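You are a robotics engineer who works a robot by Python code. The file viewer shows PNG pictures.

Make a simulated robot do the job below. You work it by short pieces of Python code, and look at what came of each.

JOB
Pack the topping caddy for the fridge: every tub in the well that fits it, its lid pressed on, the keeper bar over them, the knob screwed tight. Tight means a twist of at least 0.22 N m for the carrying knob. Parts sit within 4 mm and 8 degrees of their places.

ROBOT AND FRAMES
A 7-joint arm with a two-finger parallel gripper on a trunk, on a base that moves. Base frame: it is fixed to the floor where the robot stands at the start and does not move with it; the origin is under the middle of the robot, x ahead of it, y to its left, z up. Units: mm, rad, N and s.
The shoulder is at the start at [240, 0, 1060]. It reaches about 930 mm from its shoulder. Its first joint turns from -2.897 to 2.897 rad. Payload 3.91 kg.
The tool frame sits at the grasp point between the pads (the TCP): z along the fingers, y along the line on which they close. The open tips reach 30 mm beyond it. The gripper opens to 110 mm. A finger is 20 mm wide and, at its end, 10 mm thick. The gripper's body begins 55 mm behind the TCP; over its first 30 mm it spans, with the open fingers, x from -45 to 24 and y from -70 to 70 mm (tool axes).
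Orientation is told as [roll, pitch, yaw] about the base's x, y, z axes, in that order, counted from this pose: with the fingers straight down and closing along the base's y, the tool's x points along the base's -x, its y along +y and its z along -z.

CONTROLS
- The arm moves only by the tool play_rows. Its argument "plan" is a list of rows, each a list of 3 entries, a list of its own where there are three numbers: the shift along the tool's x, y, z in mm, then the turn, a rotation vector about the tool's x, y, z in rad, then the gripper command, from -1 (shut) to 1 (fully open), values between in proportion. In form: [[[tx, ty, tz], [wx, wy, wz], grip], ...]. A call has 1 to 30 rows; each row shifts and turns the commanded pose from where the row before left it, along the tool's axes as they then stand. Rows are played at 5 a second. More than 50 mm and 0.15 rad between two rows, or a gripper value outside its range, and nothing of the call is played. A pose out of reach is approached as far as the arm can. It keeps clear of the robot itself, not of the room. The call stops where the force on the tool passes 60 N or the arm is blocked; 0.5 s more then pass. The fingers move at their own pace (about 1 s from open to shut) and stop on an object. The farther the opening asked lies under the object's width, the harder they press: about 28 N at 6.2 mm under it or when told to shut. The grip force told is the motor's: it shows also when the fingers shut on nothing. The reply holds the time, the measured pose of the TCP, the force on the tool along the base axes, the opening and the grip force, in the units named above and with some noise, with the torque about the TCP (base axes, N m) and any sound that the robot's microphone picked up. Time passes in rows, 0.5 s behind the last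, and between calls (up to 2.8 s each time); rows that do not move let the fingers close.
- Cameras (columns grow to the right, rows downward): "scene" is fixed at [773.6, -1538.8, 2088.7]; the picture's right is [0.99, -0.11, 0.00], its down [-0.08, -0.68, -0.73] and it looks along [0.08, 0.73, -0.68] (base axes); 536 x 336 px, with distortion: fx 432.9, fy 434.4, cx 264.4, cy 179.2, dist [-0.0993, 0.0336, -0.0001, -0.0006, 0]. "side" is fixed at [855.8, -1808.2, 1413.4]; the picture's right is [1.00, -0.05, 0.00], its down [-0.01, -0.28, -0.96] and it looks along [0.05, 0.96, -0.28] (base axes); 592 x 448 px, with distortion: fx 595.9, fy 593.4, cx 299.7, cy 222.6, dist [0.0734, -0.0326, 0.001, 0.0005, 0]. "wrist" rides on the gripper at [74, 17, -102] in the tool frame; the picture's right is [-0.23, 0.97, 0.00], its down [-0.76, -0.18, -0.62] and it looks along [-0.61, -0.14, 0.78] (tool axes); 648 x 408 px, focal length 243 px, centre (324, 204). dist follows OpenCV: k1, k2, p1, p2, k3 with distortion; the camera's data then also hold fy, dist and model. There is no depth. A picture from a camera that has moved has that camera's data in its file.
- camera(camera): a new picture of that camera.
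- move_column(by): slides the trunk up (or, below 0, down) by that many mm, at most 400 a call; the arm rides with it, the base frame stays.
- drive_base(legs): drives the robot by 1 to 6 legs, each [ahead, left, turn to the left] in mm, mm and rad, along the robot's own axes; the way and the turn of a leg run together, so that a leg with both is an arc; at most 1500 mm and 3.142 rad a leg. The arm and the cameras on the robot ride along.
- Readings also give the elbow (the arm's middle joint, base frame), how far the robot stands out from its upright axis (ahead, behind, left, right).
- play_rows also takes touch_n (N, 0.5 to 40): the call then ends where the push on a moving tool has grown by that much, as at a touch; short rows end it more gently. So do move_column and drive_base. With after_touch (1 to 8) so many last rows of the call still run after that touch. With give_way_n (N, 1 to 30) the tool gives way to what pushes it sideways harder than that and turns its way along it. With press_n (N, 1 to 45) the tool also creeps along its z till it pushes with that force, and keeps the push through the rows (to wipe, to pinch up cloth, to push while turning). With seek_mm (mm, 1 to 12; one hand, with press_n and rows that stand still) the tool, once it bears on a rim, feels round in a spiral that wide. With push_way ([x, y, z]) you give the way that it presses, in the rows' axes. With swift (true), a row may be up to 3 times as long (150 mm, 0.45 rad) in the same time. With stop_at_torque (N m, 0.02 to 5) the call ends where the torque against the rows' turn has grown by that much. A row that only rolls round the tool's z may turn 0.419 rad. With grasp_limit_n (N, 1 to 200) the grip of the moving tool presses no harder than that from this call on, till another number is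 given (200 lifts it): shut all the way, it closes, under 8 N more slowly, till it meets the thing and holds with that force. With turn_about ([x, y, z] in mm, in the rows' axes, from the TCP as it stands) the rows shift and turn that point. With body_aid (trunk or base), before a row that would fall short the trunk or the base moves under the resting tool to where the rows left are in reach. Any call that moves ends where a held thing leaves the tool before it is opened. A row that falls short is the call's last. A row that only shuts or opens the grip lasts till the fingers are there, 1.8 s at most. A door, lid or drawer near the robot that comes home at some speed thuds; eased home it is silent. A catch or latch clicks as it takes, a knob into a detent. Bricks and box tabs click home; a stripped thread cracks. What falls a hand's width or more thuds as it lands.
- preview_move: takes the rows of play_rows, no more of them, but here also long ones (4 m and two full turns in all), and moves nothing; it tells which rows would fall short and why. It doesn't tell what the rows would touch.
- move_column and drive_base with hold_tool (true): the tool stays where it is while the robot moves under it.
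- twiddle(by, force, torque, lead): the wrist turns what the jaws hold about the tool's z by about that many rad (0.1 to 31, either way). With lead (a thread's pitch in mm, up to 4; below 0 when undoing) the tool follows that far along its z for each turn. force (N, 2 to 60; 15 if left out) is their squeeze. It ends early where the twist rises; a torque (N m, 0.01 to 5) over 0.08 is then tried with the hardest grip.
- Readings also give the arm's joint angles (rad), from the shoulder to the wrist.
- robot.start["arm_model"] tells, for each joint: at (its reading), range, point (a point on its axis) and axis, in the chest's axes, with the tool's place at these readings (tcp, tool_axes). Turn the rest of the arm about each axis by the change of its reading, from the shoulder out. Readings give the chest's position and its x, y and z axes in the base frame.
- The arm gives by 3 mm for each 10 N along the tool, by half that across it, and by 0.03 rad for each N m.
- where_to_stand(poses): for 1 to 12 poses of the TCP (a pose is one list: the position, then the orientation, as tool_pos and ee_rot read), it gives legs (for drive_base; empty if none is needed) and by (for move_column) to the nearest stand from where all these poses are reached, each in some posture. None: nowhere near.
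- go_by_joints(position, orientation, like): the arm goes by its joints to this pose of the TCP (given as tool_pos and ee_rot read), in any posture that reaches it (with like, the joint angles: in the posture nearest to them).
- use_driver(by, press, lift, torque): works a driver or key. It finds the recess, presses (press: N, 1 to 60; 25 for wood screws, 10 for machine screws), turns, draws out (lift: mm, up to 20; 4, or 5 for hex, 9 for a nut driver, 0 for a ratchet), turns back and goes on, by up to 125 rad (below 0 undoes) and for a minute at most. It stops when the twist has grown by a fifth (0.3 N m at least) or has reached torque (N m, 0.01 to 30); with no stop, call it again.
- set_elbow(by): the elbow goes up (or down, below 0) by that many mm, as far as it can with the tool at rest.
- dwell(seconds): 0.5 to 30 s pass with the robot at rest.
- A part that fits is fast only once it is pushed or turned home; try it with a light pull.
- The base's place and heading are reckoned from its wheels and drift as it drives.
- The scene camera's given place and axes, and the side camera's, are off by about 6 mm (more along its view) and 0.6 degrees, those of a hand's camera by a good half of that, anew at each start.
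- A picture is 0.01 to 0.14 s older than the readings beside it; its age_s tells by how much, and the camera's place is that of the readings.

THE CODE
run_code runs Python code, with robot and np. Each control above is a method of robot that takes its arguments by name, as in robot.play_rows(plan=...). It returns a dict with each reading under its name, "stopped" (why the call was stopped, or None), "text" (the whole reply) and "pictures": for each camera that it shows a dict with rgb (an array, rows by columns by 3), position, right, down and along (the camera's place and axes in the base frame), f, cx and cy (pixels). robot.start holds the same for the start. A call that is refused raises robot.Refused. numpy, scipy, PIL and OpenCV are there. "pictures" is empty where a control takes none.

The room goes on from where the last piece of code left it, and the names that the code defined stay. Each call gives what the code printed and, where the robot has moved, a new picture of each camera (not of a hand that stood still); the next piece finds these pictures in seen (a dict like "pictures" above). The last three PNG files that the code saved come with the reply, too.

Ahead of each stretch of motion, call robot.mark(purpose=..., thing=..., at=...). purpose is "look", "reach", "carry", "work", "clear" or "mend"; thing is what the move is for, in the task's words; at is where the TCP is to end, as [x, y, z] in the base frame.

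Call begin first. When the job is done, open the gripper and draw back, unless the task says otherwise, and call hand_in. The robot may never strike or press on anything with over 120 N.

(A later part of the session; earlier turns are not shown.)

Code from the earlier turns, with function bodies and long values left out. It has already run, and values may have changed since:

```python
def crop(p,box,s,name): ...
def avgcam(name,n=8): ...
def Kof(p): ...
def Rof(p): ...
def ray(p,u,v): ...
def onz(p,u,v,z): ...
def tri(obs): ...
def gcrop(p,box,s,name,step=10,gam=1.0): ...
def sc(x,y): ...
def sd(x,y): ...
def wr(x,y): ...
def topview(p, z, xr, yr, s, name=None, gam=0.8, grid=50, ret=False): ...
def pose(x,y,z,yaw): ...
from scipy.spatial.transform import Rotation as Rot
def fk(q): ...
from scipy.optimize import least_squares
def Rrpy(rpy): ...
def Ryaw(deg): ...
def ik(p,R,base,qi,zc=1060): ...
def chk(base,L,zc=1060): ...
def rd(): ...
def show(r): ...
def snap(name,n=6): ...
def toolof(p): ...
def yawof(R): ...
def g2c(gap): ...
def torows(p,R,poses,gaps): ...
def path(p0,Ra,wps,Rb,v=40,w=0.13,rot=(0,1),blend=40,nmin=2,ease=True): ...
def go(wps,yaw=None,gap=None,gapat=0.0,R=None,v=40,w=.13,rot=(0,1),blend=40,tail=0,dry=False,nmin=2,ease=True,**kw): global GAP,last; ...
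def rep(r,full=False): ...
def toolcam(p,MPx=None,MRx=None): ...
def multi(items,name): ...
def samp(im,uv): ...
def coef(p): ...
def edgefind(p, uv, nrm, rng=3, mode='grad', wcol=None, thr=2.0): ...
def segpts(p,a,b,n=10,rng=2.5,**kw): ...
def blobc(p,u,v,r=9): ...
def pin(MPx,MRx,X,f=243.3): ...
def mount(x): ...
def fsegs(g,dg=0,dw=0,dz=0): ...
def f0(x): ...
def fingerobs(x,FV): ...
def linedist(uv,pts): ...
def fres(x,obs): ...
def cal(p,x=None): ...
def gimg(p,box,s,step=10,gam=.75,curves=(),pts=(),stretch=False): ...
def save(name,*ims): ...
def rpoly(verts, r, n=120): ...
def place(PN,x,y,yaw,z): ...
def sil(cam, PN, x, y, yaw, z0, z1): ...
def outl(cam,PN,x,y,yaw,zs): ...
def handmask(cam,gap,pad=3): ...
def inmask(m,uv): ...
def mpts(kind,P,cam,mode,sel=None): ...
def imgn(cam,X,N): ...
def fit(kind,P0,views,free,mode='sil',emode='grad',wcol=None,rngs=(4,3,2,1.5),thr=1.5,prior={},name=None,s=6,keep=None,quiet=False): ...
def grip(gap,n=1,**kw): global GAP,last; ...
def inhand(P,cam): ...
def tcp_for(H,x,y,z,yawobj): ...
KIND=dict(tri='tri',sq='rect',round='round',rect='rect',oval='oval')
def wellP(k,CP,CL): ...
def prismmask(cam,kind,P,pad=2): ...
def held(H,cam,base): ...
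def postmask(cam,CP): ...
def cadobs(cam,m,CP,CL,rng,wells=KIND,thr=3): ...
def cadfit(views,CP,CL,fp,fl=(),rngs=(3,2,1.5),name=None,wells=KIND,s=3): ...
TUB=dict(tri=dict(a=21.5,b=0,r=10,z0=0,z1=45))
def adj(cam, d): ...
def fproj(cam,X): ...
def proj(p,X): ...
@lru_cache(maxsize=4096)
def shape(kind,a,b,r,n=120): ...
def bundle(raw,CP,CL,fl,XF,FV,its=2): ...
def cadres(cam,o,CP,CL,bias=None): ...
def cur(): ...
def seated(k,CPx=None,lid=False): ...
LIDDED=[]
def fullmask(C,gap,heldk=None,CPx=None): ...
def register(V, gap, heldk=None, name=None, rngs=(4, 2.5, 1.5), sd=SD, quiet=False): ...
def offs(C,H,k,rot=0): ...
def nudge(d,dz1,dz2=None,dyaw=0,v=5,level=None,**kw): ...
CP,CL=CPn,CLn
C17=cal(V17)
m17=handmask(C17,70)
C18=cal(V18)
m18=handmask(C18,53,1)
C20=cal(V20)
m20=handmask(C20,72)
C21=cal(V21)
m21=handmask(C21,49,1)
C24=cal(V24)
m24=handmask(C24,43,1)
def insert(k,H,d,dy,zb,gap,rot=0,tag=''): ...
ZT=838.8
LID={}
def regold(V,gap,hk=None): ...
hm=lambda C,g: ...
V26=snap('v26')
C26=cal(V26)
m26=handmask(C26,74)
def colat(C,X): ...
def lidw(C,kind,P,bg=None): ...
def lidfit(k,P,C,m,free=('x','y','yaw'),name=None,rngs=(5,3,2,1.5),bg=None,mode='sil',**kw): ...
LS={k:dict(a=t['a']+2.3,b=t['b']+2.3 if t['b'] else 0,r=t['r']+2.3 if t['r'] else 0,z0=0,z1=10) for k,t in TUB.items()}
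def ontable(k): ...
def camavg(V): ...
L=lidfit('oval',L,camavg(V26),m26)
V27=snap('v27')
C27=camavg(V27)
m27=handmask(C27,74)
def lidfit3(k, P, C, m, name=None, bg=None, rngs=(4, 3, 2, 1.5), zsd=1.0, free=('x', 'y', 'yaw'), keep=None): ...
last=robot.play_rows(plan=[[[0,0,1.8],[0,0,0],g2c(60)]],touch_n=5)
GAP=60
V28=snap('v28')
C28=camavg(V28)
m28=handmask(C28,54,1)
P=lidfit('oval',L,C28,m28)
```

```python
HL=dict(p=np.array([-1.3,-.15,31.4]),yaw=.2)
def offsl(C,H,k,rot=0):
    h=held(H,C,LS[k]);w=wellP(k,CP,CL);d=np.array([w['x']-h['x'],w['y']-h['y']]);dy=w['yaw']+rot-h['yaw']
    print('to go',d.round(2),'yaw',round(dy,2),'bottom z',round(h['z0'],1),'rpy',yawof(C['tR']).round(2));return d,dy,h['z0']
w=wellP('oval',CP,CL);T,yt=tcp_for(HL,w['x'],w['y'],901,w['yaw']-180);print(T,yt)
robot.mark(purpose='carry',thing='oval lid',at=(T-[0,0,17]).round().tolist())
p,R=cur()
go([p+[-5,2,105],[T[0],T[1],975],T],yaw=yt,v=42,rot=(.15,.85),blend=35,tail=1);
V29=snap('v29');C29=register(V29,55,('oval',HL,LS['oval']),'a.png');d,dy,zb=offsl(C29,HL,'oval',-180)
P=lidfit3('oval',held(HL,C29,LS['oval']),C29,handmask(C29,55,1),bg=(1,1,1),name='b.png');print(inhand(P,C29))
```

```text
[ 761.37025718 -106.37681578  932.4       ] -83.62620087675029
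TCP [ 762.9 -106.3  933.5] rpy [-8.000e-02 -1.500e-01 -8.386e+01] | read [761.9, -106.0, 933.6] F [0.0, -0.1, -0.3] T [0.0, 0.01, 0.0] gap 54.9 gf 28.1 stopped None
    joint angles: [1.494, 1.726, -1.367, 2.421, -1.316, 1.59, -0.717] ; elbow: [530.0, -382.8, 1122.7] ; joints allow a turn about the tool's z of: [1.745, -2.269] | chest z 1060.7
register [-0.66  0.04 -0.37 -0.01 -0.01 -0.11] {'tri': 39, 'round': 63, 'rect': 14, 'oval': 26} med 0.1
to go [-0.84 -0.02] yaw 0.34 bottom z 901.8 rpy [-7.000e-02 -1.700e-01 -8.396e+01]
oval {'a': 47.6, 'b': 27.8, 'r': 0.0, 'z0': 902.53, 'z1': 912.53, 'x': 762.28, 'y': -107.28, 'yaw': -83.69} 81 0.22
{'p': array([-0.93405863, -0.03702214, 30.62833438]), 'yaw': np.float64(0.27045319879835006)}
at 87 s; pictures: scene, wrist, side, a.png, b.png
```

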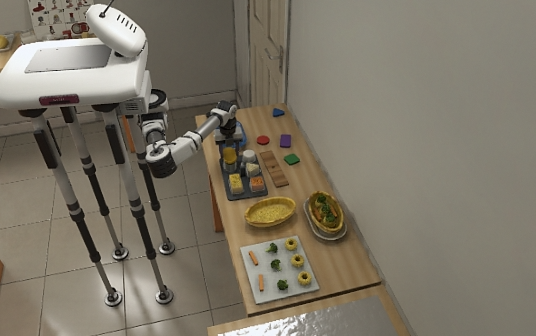

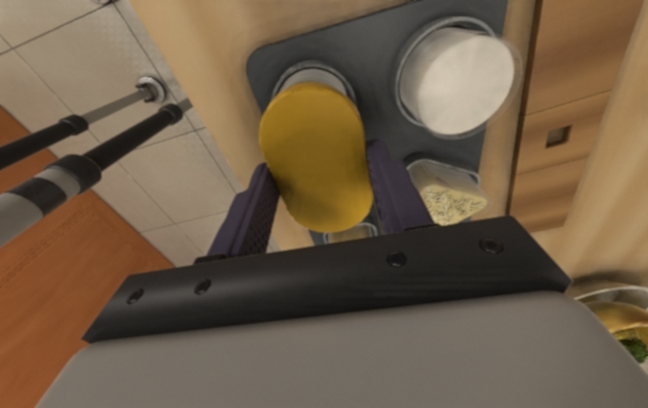

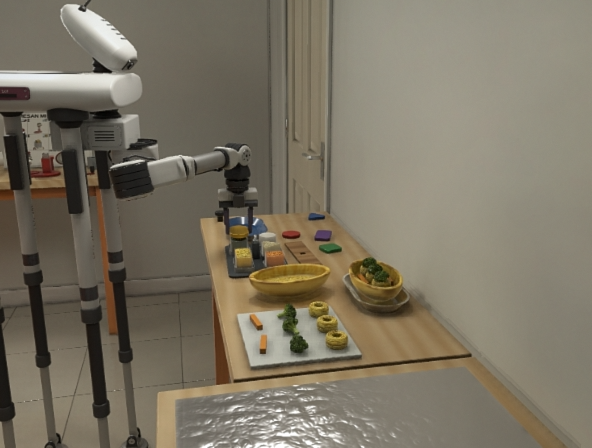

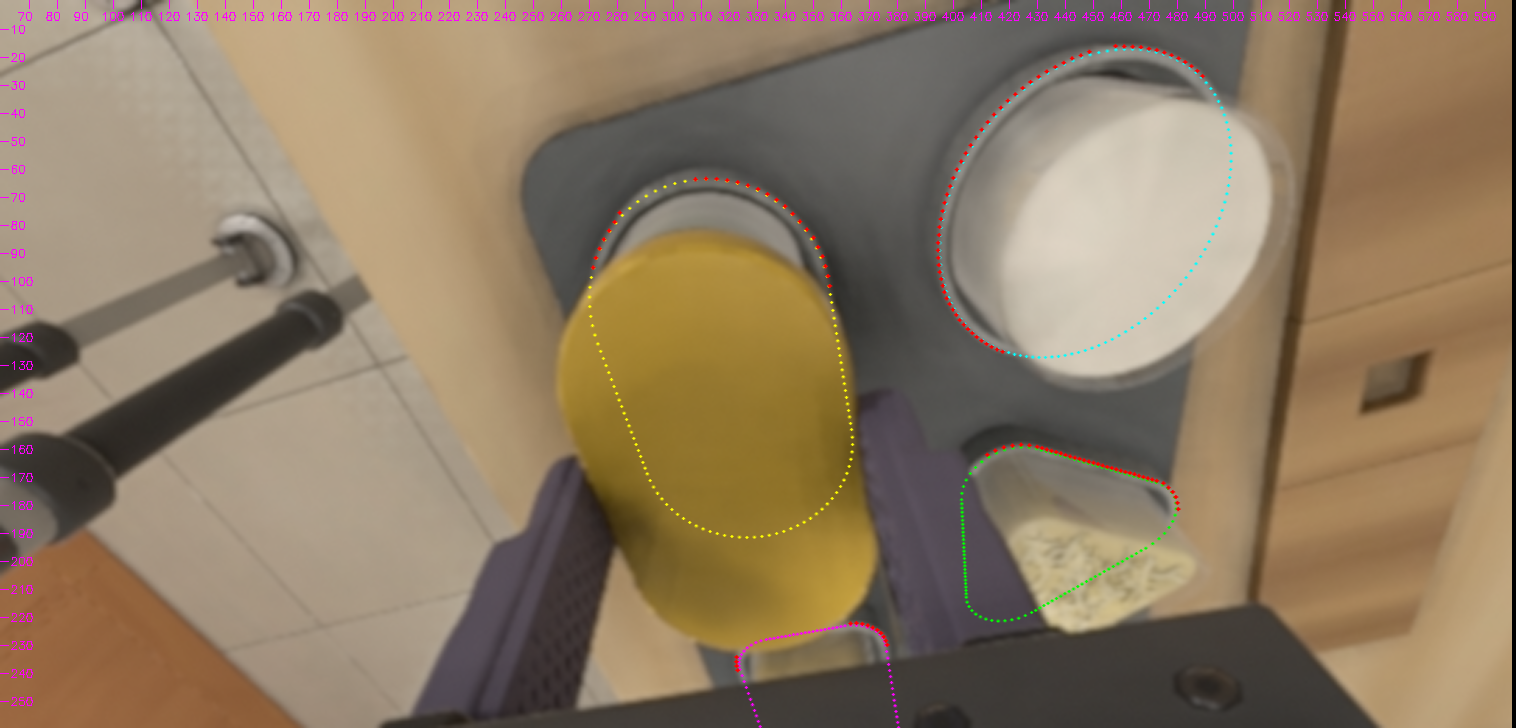

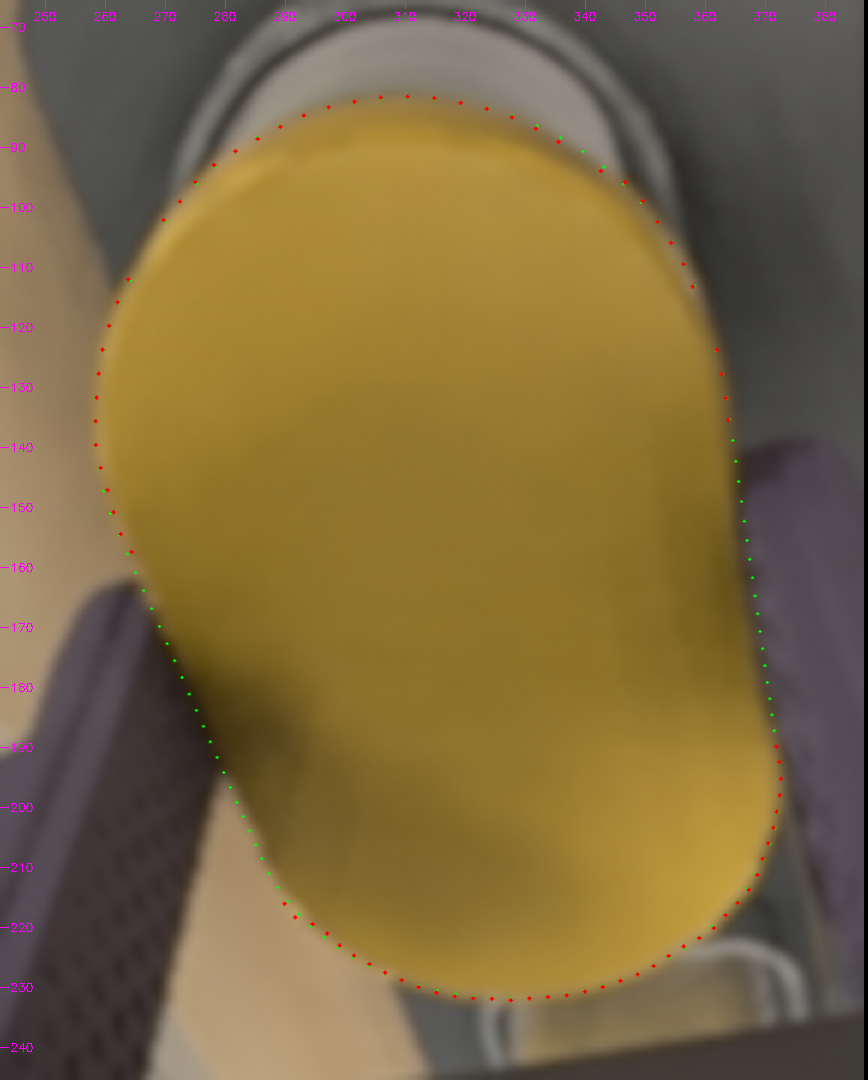

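```python
def lidset(k,H,d,dy,zb,gap,rot=0):
    nudge(d,(893.5-zb)*.6,893.5-zb,dy if k!='round' else 0,touch_n=4,v=5)
    V=snap('l1'+k);C=register(V,gap,(KIND[k],H,LS[k]));d,dy,zb=offsl(C,H,k,rot)
    if not last['stopped'] and np.linalg.norm(d)<2.2:
        nudge(d,-1.2,880-zb,dy if k!='round' else 0,v=2.5,touch_n=5)
        V=snap('l2'+k);C=register(V,gap,(KIND[k],H,LS[k]));d,dy,zb=offsl(C,H,k,rot)
    return d,dy,zb,C
d,dy,zb,C=lidset('oval',HL,d,dy,zb,55,-180)
P=lidfit3('oval',held(HL,C,LS['oval']),C,handmask(C,55,1),bg=(1,1,1),name='b.png');print(inhand(P,C))
```

```text
TCP [ 761.3 -105.9  924.1] rpy [ -0.14  -0.13 -83.35] | read [762.5, -105.2, 924.4] F [0.0, 0.3, 0.6] T [0.01, -0.01, 0.03] gap 54.9 gf 28.2 stopped None
    joint angles: [1.491, 1.716, -1.393, 2.428, -1.342, 1.58, -0.721] ; elbow: [528.7, -383.5, 1118.6] ; joints allow a turn about the tool's z of: [2.094, -2.269] | chest z 1060.7
register [ 0.9   0.69 -0.1   0.01 -0.07 -0.12] {'tri': 39, 'round': 62, 'rect': 29, 'oval': 22} med 0.1
to go [-0.76 -1.05] yaw -0.15 bottom z 892.6 rpy [-7.000e-02 -1.300e-01 -8.348e+01]
TCP [ 761.7 -107.7  916.2] rpy [ -0.09  -0.22 -83.27] | read [761.1, -106.5, 915.6] F [-0.1, -1.0, 0.6] T [0.02, -0.01, 0.01] gap 54.9 gf 27.4 stopped stopped in row 6: the force on the tool changed by as much as was asked; the commanded pose now lies on the row's line, as far along as the tool got
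    joint angles: [1.496, 1.705, -1.421, 2.433, -1.37, 1.567, -0.724] ; elbow: [527.1, -385.7, 1114.4] ; joints allow a turn about the tool's z of: [2.443, -2.269] ; stopped in row 6: the force on the tool changed by as much as was asked; the commanded pose now lies on the row's line, as far along as the tool got | chest z 1060.7
register [ 0.42  0.69 -1.63  0.05  0.03 -0.21] {'tri': 39, 'round': 65, 'oval': 27} med 0.11
to go [-0.67  0.74] yaw -0.15 bottom z 883.2 rpy [ -0.11  -0.17 -83.48]
oval {'a': 47.6, 'b': 27.8, 'r': 0.0, 'z0': 884.11, 'z1': 894.11, 'x': 762.09, 'y': -108.16, 'yaw': -83.29} 80 0.16
{'p': array([-1.04587148, -0.0702052 , 30.47199786]), 'yaw': np.float64(0.18843067782444223)}
at 90 s; pictures: scene, wrist, side, b.png
```

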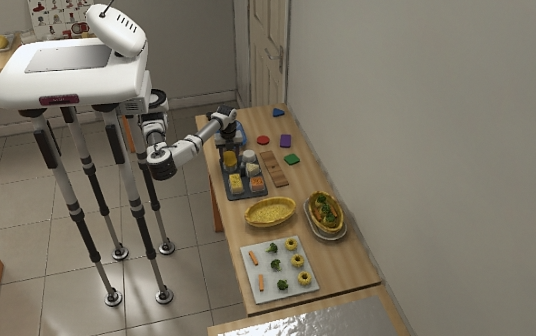

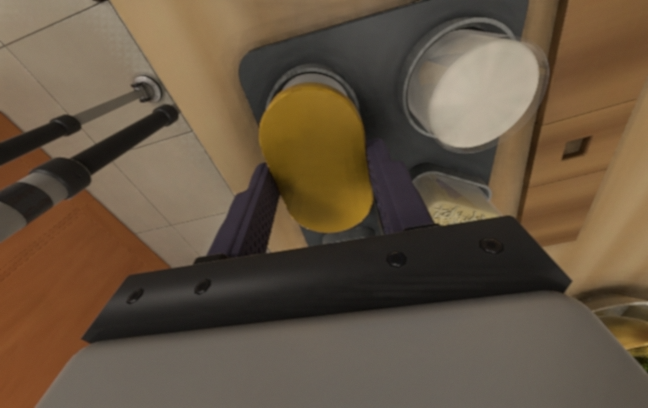

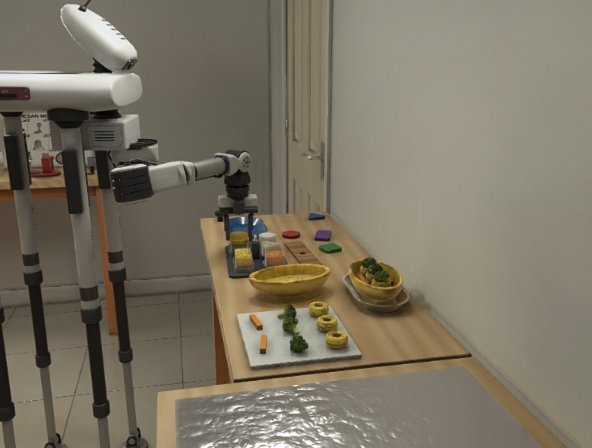

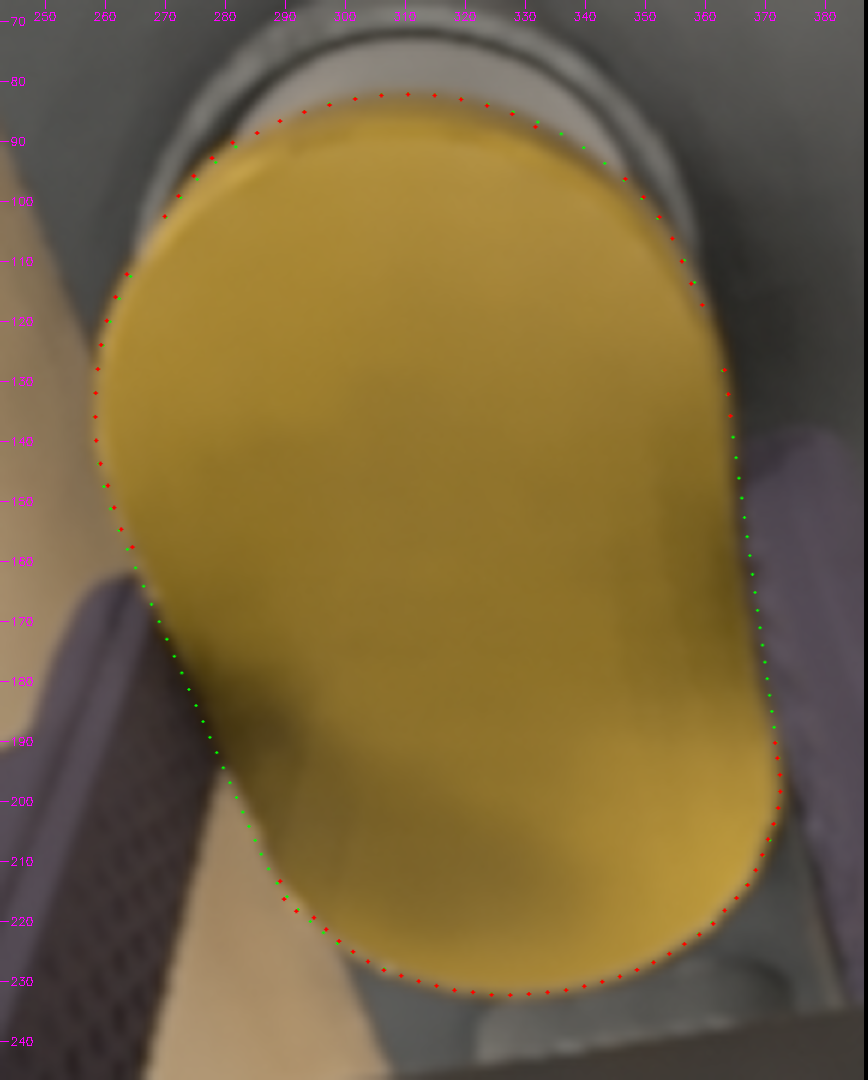

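```python
robot.mark(purpose='work',thing='oval lid',at=(cur()[0]-[0,0,2]).round().tolist())
last=robot.play_rows(plan=[[[0,0,0],[0,0,0],-1]]*7,press_n=25);print(last['text']);rep(last)
V=snap('p_oval');C=register(V,55,('oval',HL,LS['oval']));offsl(C,HL,'oval',-180)
P=lidfit3('oval',held(HL,C,LS['oval']),C,handmask(C,55,1),bg=(1,1,1),name='b.png',zsd=5);print(inhand(P,C))
```

```text
time: 91.8
tool_pos: [761.1, -106.5, 915.2]
ee_rot: [0.002, -0.003, -1.454]
ft_force: [-0.9, -0.8, 23.1]
mean force: [-1.55, 0.03, 21.03]
ft_torque: [0.04, 0.13, -0.01]
finger_gap: 54.9
grip_force: 28.2
joint angles: [1.494, 1.703, -1.424, 2.431, -1.374, 1.566, -0.724]
elbow: [527.7, -382.5, 1113.4]
joints allow a turn about the tool's z of: [2.793, -2.269]
trunk travel left (down, up): [-576.0, 106.0]
robot x, y, heading: [221.4, -36.8, 0.012]
stands out: [598.0, 340.0, 340.0, 423.0]
chest position: [360.3, -32.9, 1062.6]
chest axes: [[0.9999, 0.0158, 0.0015], [-0.0158, 0.9999, -0.0002], [-0.0015, 0.0002, 1.0]]
heard: snap
TCP [ 761.6 -108.   914.6] rpy [ 6.000e-02 -1.500e-01 -8.338e+01] | read [761.1, -106.5, 915.2] F [-0.9, -0.8, 23.1] T [0.04, 0.13, -0.01] gap 54.9 gf 28.2 stopped None
    mean force: [-1.55, 0.03, 21.03] ; joint angles: [1.494, 1.703, -1.424, 2.431, -1.374, 1.566, -0.724] ; elbow: [527.7, -382.5, 1113.4] ; joints allow a turn about the tool's z of: [2.793, -2.269] ; heard: snap | chest z 1062.6
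register [ 0.44  1.01 -0.52  0.06 -0.01 -0.14] {'tri': 39, 'round': 65, 'oval': 27} med 0.1
to go [-0.7  0.7] yaw -0.1 bottom z 882.7 rpy [ 8.000e-02 -1.000e-01 -8.353e+01]
oval {'a': 47.6, 'b': 27.8, 'r': 0.0, 'z0': 883.56, 'z1': 893.56, 'x': 762.07, 'y': -108.14, 'yaw': -83.25} 79 0.17
{'p': array([-1.0636507 , -0.11375399, 30.5049028 ]), 'yaw': np.float64(0.2780195024665346)}
at 92 s; pictures: scene, wrist, side, b.png
```

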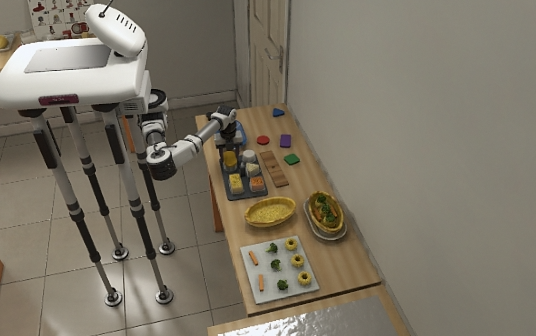

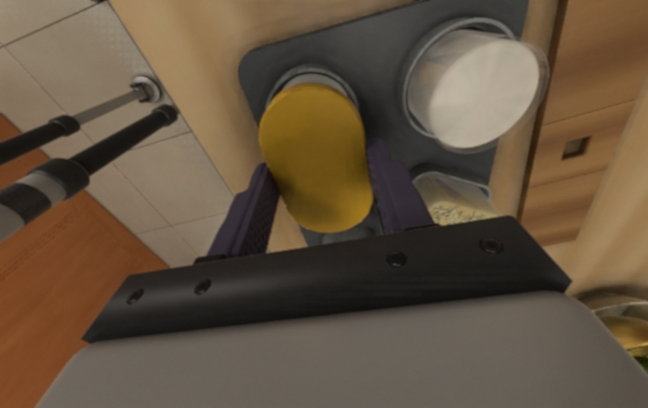

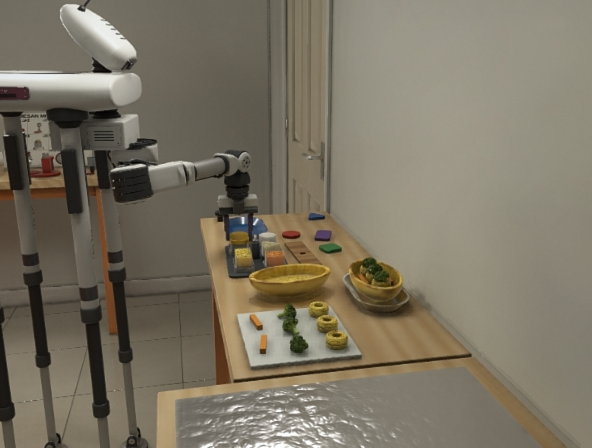

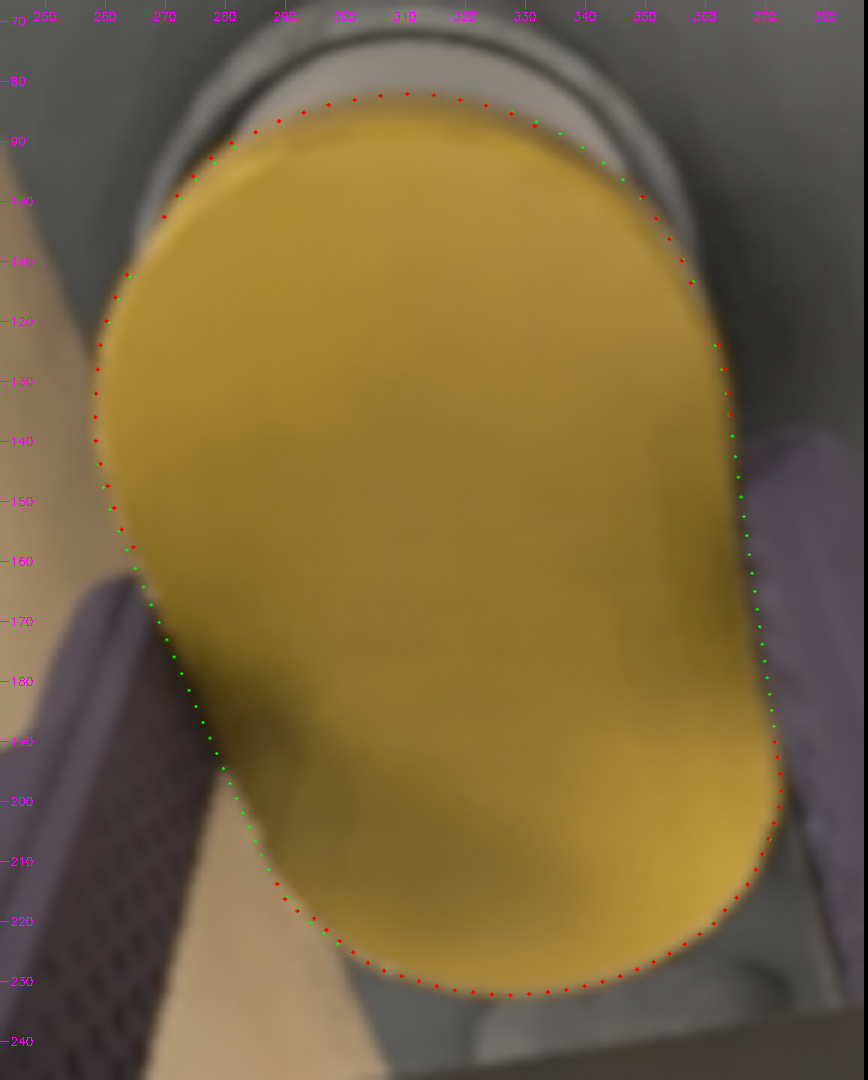

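```python
LIDDED.append('oval')
def release(gap,back=5):
    global GAP,last
    last=robot.play_rows(plan=[[[0,0,-back],[0,0,0],g2c(gap)],[[0,0,0],[0,0,0],g2c(gap)]]);GAP=gap;return rep(last)
p,R=cur()
robot.mark(purpose='clear',thing='oval lid',at=(p+[0,0,50]).round().tolist())
release(64)
p,R=cur()
LID['rect'].update(x=1026.1,y=46.7,yaw=79.3-180);L=ontable('rect')
robot.mark(purpose='reach',thing='oblong lid',at=[L['x'],L['y'],871])
go([p+[0,0,50],[L['x']-25,L['y']-15,955],[L['x'],L['y'],903]],yaw=L['yaw'],gap=66,gapat=.2,v=42,rot=(.2,.85),blend=40)
V30=snap('v30');coef(V30);C30=camavg(V30);m30=handmask(C30,66)
L=LID['rect']=lidfit('rect',L,C30,m30,name='a.png')
```

```text
TCP [ 762.4 -108.8  910.1] rpy [ 4.000e-02 -1.900e-01 -8.338e+01] | read [762.7, -107.8, 910.2] F [-1.5, 0.0, 1.2] T [-0.03, 0.01, -0.03] gap 63.7 gf 0.1 stopped None
    joint angles: [1.494, 1.7, -1.435, 2.435, -1.384, 1.56, -0.724] ; elbow: [527.2, -382.9, 1111.0] ; joints allow a turn about the tool's z of: [2.618, -2.269] | chest z 1061.4
TCP [1026.2   46.6  903.2] rpy [-1.7000e-01  6.0000e-02 -1.0081e+02] | read [1025.8, 47.5, 902.9] F [-0.6, 0.0, -0.3] T [0.03, -0.02, -0.02] gap 65.9 gf 0.0 stopped None
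    joint angles: [0.632, 1.738, -1.63, 1.504, -1.395, 1.524, -0.504] ; elbow: [771.4, -206.8, 1116.5] ; joints allow a turn about the tool's z of: [3.665, -2.443] | chest z 1061.6
rect {'x': 1024.52, 'y': 46.54, 'yaw': -100.79, 'a': 44.6, 'b': 24.7, 'r': 10.7, 'z0': 838.8, 'z1': 848.8} n 117 med 0.48
at 95 s; pictures: scene, wrist, side, a.png
```

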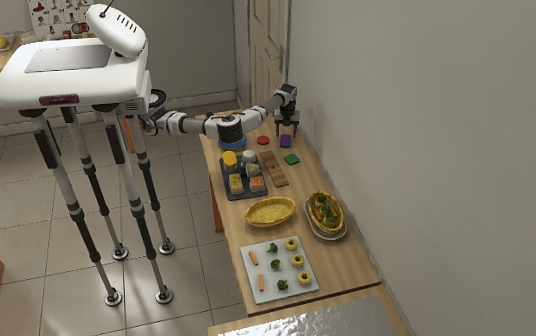

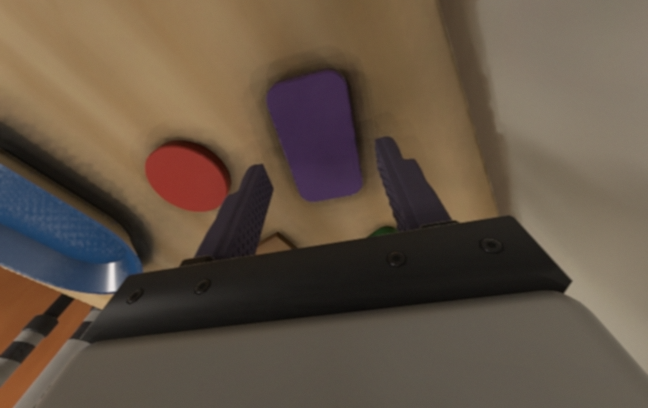

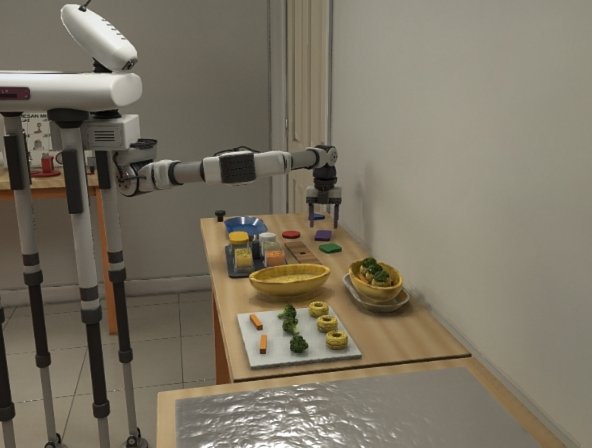

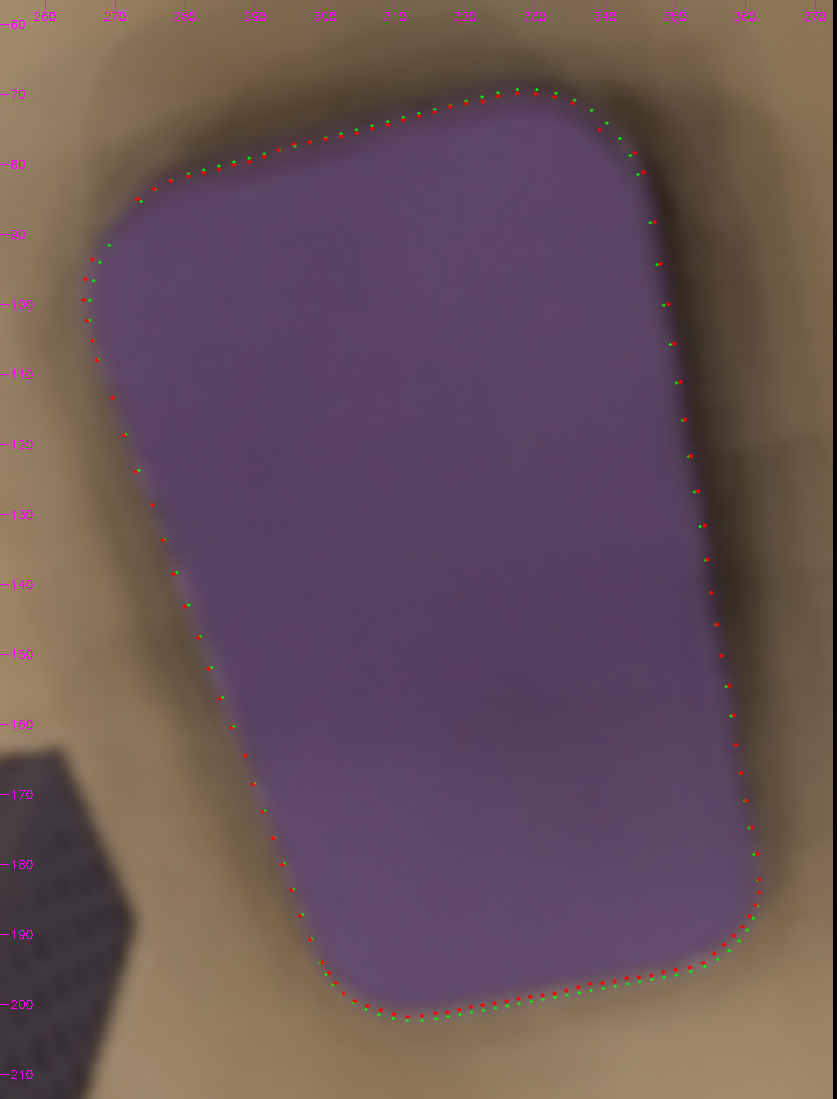

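```python
def picklid(k,L,yaw,off=(0,0),wgap=None):
    go([L['x']+off[0],L['y']+off[1],ZT+31.3],yaw=yaw,v=10,touch_n=4);
    grip(0)
    V=snap('g'+k);coef(V);C=camavg(V);m=handmask(C,last['finger_gap'],1)
    P=lidfit3(k,dict(L),C,m,zsd=1.,name='a.png');H=inhand(P,C);print(H,'TCP over table',round(C['tp'][2]-ZT,1))
    return H,C
HL,C=picklid('rect',L,L['yaw'])
```

```text
TCP [1024.9   46.   870.2] rpy [-1.000e-01  1.800e-01 -1.007e+02] | read [1025.5, 47.9, 870.1] F [0.7, 0.8, 1.6] T [0.01, -0.05, -0.01] gap 65.8 gf 0.1 stopped None
    joint angles: [0.635, 1.698, -1.67, 1.522, -1.436, 1.477, -0.494] ; elbow: [771.7, -210.0, 1105.6] ; joints allow a turn about the tool's z of: [3.491, -2.443] | chest z 1061.6
TCP [1024.7   46.   870.2] rpy [-7.000e-02  1.200e-01 -1.007e+02] | read [1025.2, 48.0, 870.1] F [0.6, 0.8, 1.7] T [0.0, 0.03, 0.0] gap 48.9 gf 27.9 stopped None
    mean force: [0.14, 0.09, 2.35] ; joint angles: [0.635, 1.698, -1.67, 1.522, -1.436, 1.477, -0.492] ; elbow: [771.7, -210.0, 1105.6] ; joints allow a turn about the tool's z of: [3.491, -2.443] | chest z 1061.6
rect {'x': 1023.82, 'y': 46.01, 'yaw': -100.72, 'a': 44.6, 'b': 24.7, 'r': 10.7, 'z0': 837.75, 'z1': 847.75} 99 0.18
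{'p': array([-1.23957306, -0.93006172, 32.38761214]), 'yaw': np.float64(-0.032425436983004374)} TCP over table 31.3
at 99 s; pictures: scene, wrist, side, a.png
```

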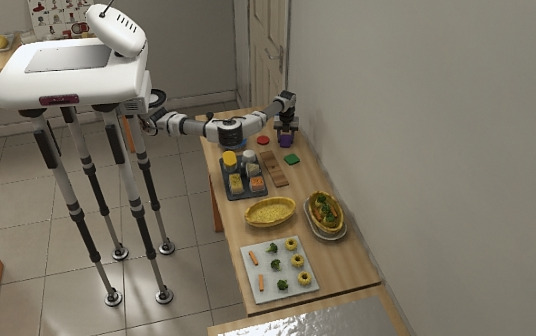

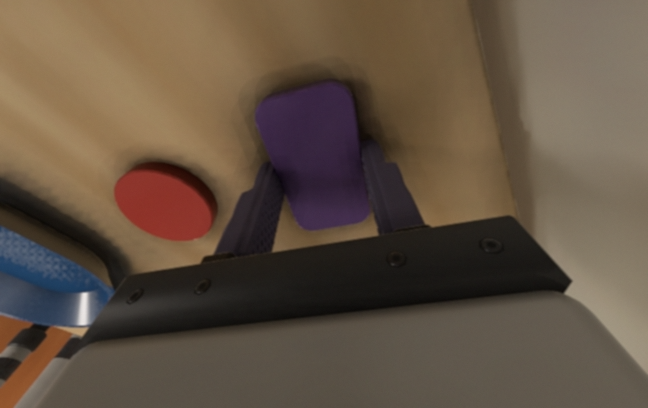

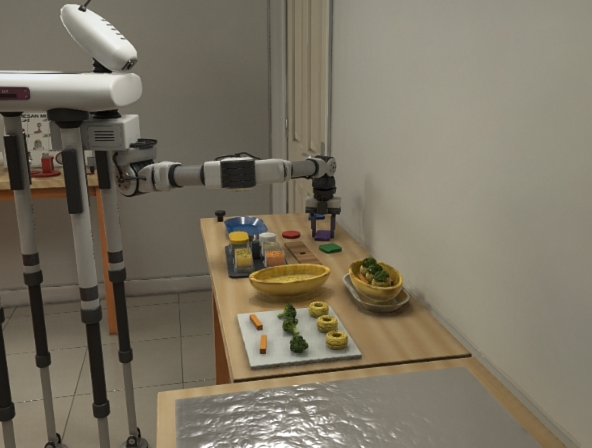

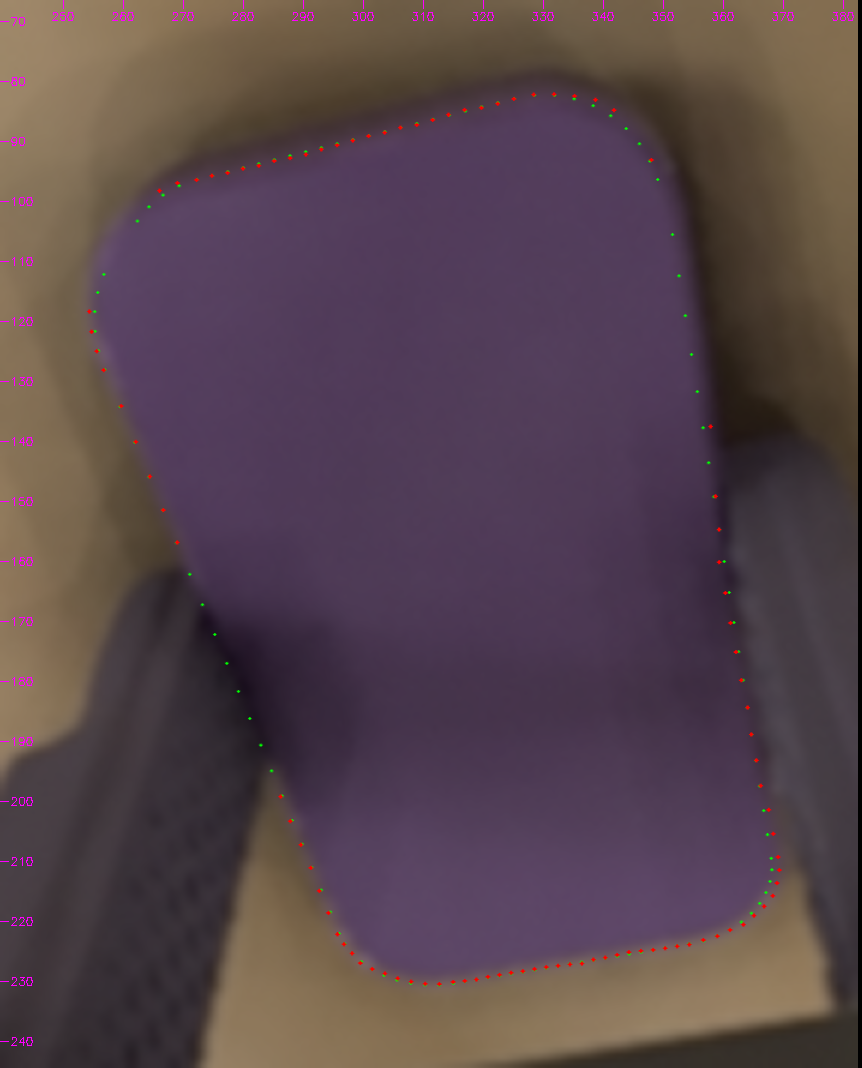

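```python
m=handmask(C,49,1)
P=lidfit('rect',dict(L,x=1024,y=46.5,z0=C['tp'][2]-30,z1=C['tp'][2]-20),C,m,mode='top');HL=inhand(P,C);print(HL)
def carrylid(k,H,rot,zc=975,**kw):
    w=wellP(k,CP,CL);T,yt=tcp_for(H,w['x'],w['y'],901,w['yaw']+rot);print(T,yt)
    robot.mark(purpose='carry',thing=NAME[k]+' lid',at=(T-[0,0,17]).round().tolist())
    p,R=cur();u=(T-p)[:2];u/=np.linalg.norm(u)
    go([[p[0]+6*u[0],p[1]+6*u[1],zc],[T[0],T[1],zc],T],yaw=yt,v=42,rot=(.15,.85),blend=35,tail=1);
    V=snap('c'+k);C=register(V,last['finger_gap'],(KIND[k],H,LS[k]),'a.png')
    P=lidfit3(k,held(H,C,LS[k]),C,handmask(C,last['finger_gap'],1),bg=(1,1,1),name='b.png',zsd=.4);H2=inhand(P,C);print(H2)
    return C,H2
NAME=dict(rect='oblong',oval='oval',sq='square',tri='triangular',round='round')
C,H2=carrylid('rect',HL,-180);offsl(C,HL,'rect',-180);offsl(C,H2,'rect',-180);
```

```text
rect {'x': 1025.14, 'y': 48.31, 'yaw': -101.0, 'a': 44.6, 'b': 24.7, 'r': 10.7, 'z0': 840.14, 'z1': 850.14} n 102 med 0.15
{'p': array([ 1.27039785, -0.05979689, 30.00261092]), 'yaw': np.float64(-0.31971613639346685)}
[ 780.88530553 -247.67564023  931.00261092] -83.10648474035682
TCP [ 780.1 -248.3  933.1] rpy [-3.000e-02 -7.000e-02 -8.359e+01] | read [781.0, -247.6, 932.3] F [-0.4, -0.5, -0.3] T [0.01, 0.01, 0.03] gap 48.9 gf 27.6 stopped None
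    joint angles: [1.714, 1.655, -1.401, 2.192, -1.405, 1.658, -1.175] ; elbow: [450.7, -390.6, 1099.1] ; joints allow a turn about the tool's z of: [3.142, -1.745] | chest z 1064.6
register [-0.31  0.99 -0.29  0.02 -0.02 -0.27] {'tri': 13, 'sq': 53, 'rect': 37} med 0.07
rect {'a': 44.6, 'b': 24.7, 'r': 10.7, 'z0': 901.47, 'z1': 911.47, 'x': 779.51, 'y': -246.77, 'yaw': -83.97} 101 0.13
{'p': array([ 0.57680511, -0.24274156, 31.33864848]), 'yaw': np.float64(-0.10823411876542366)}
to go [ 1.06 -0.37] yaw 0.75 bottom z 902.8 rpy [-0.000e+00 -5.000e-02 -8.386e+01]
to go [1.16 0.34] yaw 0.54 bottom z 901.5 rpy [-0.000e+00 -5.000e-02 -8.386e+01]
at 102 s; pictures: scene, wrist, side, a.png, b.png
```

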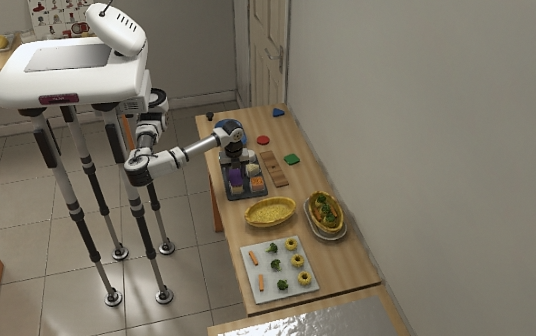

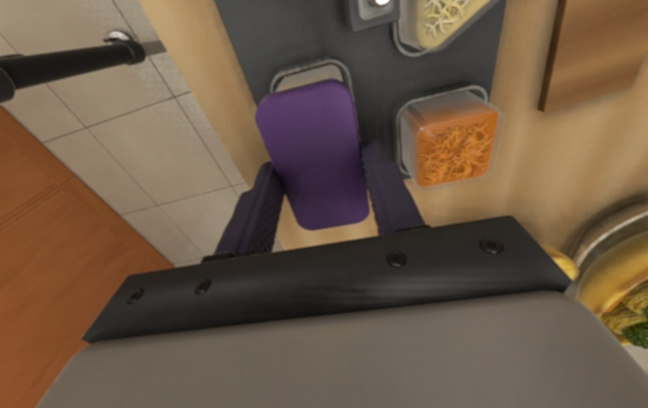

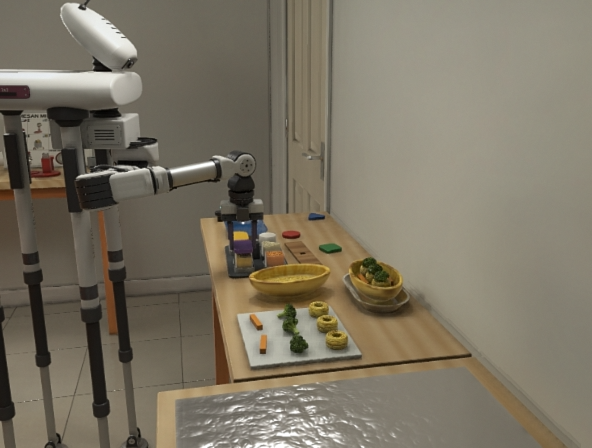

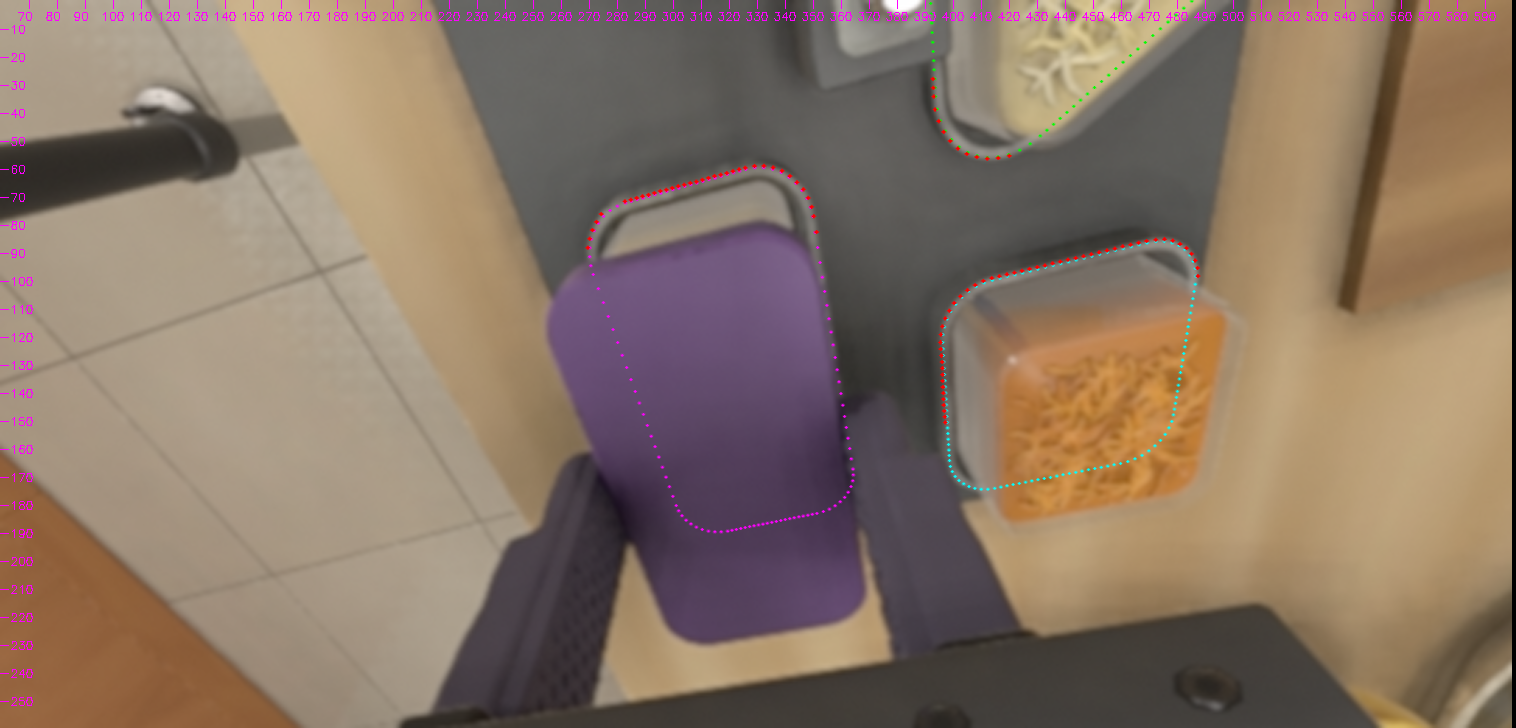

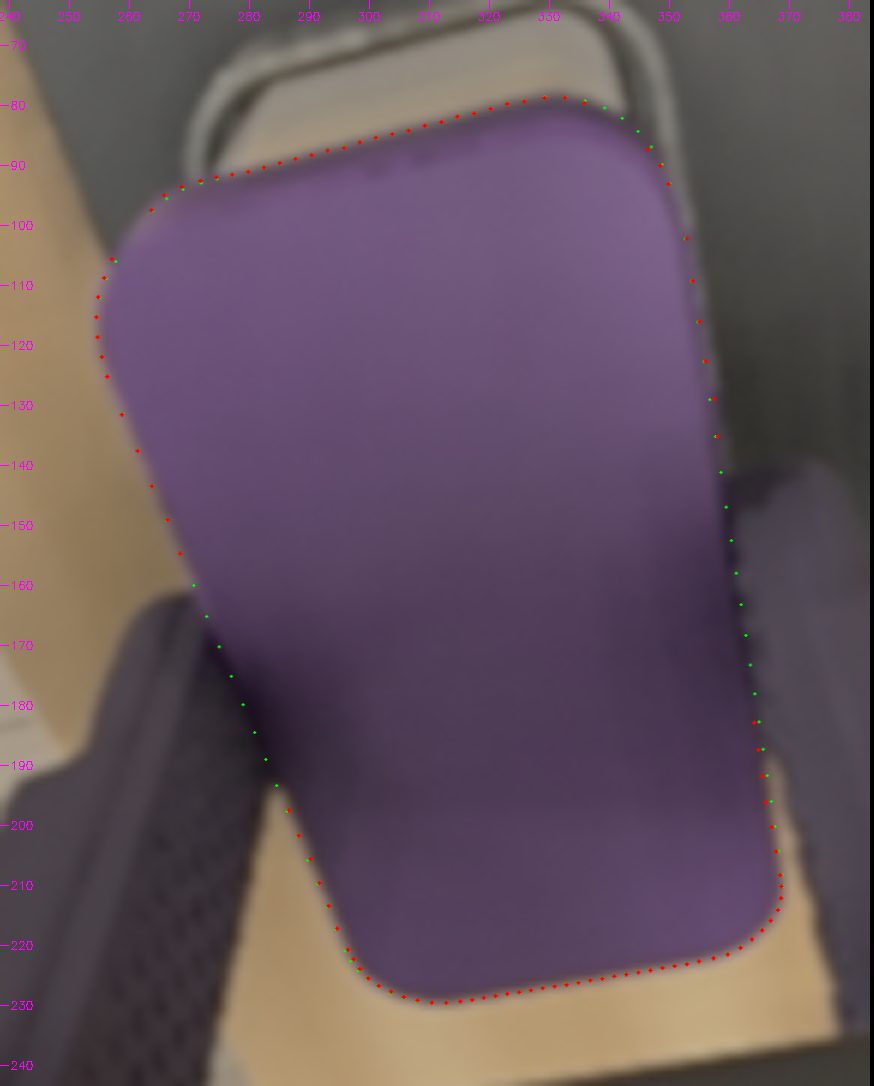

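```python
def mix(A,B): return dict(p=(A['p']+B['p'])/2,yaw=(A['yaw']+B['yaw'])/2)
def presslid(k,H,rot):
    global last
    robot.mark(purpose='work',thing=NAME[k]+' lid',at=(cur()[0]-[0,0,1]).round().tolist())
    last=robot.play_rows(plan=[[[0,0,0],[0,0,0],-1]]*7,press_n=25);rep(last)
    V=snap('p'+k);C=register(V,last['finger_gap'],(KIND[k],H,LS[k]));offsl(C,H,k,rot)
    P=lidfit3(k,held(H,C,LS[k]),C,handmask(C,last['finger_gap'],1),bg=(1,1,1),zsd=.6);print(inhand(P,C))
HL=mix(HL,H2);d,dy,zb=offsl(C,HL,'rect',-180)
d,dy,zb,C=lidset('rect',HL,d,dy,zb,49,-180)
if zb<885.5 and last['stopped']: presslid('rect',HL,-180)
```

```text
to go [ 1.11 -0.01] yaw 0.65 bottom z 902.1 rpy [-0.000e+00 -5.000e-02 -8.386e+01]
TCP [ 779.8 -249.7  924.5] rpy [-4.000e-02  0.000e+00 -8.288e+01] | read [780.6, -247.9, 924.5] F [0.0, 0.5, 0.3] T [0.01, 0.03, -0.04] gap 48.9 gf 28.3 stopped None
    joint angles: [1.712, 1.644, -1.422, 2.194, -1.426, 1.649, -1.189] ; elbow: [450.3, -393.1, 1096.3] ; joints allow a turn about the tool's z of: [3.491, -1.745] | chest z 1064.6
register [ 0.9   1.85 -0.55  0.04 -0.06 -0.21] {'tri': 12, 'sq': 50, 'rect': 39} med 0.08
to go [0.19 0.47] yaw -0.13 bottom z 893.3 rpy [ 3.000e-02  4.000e-02 -8.308e+01]
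TCP [ 781.9 -248.7  914.4] rpy [ 1.200e-01 -2.000e-02 -8.281e+01] | read [780.3, -247.2, 914.2] F [0.0, 0.0, 1.0] T [0.02, -0.02, 0.02] gap 48.9 gf 28.1 stopped stopped in row 6: the force on the tool changed by as much as was asked; the commanded pose now lies on the row's line, as far along as the tool got
    joint angles: [1.712, 1.634, -1.443, 2.197, -1.445, 1.637, -1.187] ; elbow: [450.7, -392.2, 1091.9] ; joints allow a turn about the tool's z of: [4.189, -1.745] ; stopped in row 6: the force on the tool changed by as much as was asked; the commanded pose now lies on the row's line, as far along as the tool got | chest z 1064.5
register [-0.95  1.02  0.12  0.03 -0.03 -0.28] {'tri': 12, 'sq': 49, 'rect': 37} med 0.08
to go [-0.1   0.32] yaw -0.12 bottom z 883.8 rpy [  0.15   0.   -83.09]
TCP [ 781.6 -248.5  915.4] rpy [  0.28  -0.15 -82.82] | read [780.0, -247.0, 913.8] F [0.3, -0.8, 24.4] T [0.12, 0.14, -0.03] gap 48.9 gf 27.7 stopped None
    mean force: [0.7, -0.66, 20.49] ; joint angles: [1.712, 1.63, -1.445, 2.196, -1.449, 1.634, -1.189] ; elbow: [451.4, -391.5, 1091.9] ; joints allow a turn about the tool's z of: [4.189, -1.745] ; heard: snap | chest z 1064.9
register [-1.    1.11 -0.98  0.03  0.04 -0.27] {'tri': 12, 'sq': 50, 'rect': 37} med 0.07
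to go [0.2  0.07] yaw -0.12 bottom z 883.8 rpy [  0.24  -0.11 -83.09]
rect {'a': 44.6, 'b': 24.7, 'r': 10.7, 'z0': 883.13, 'z1': 893.13, 'x': 780.15, 'y': -246.95, 'yaw': -83.02} 102 0.17
{'p': array([ 0.50569228, -0.5367919 , 31.30124974]), 'yaw': np.float64(0.07177954351594451)}
at 106 s; pictures: scene, wrist, side
```

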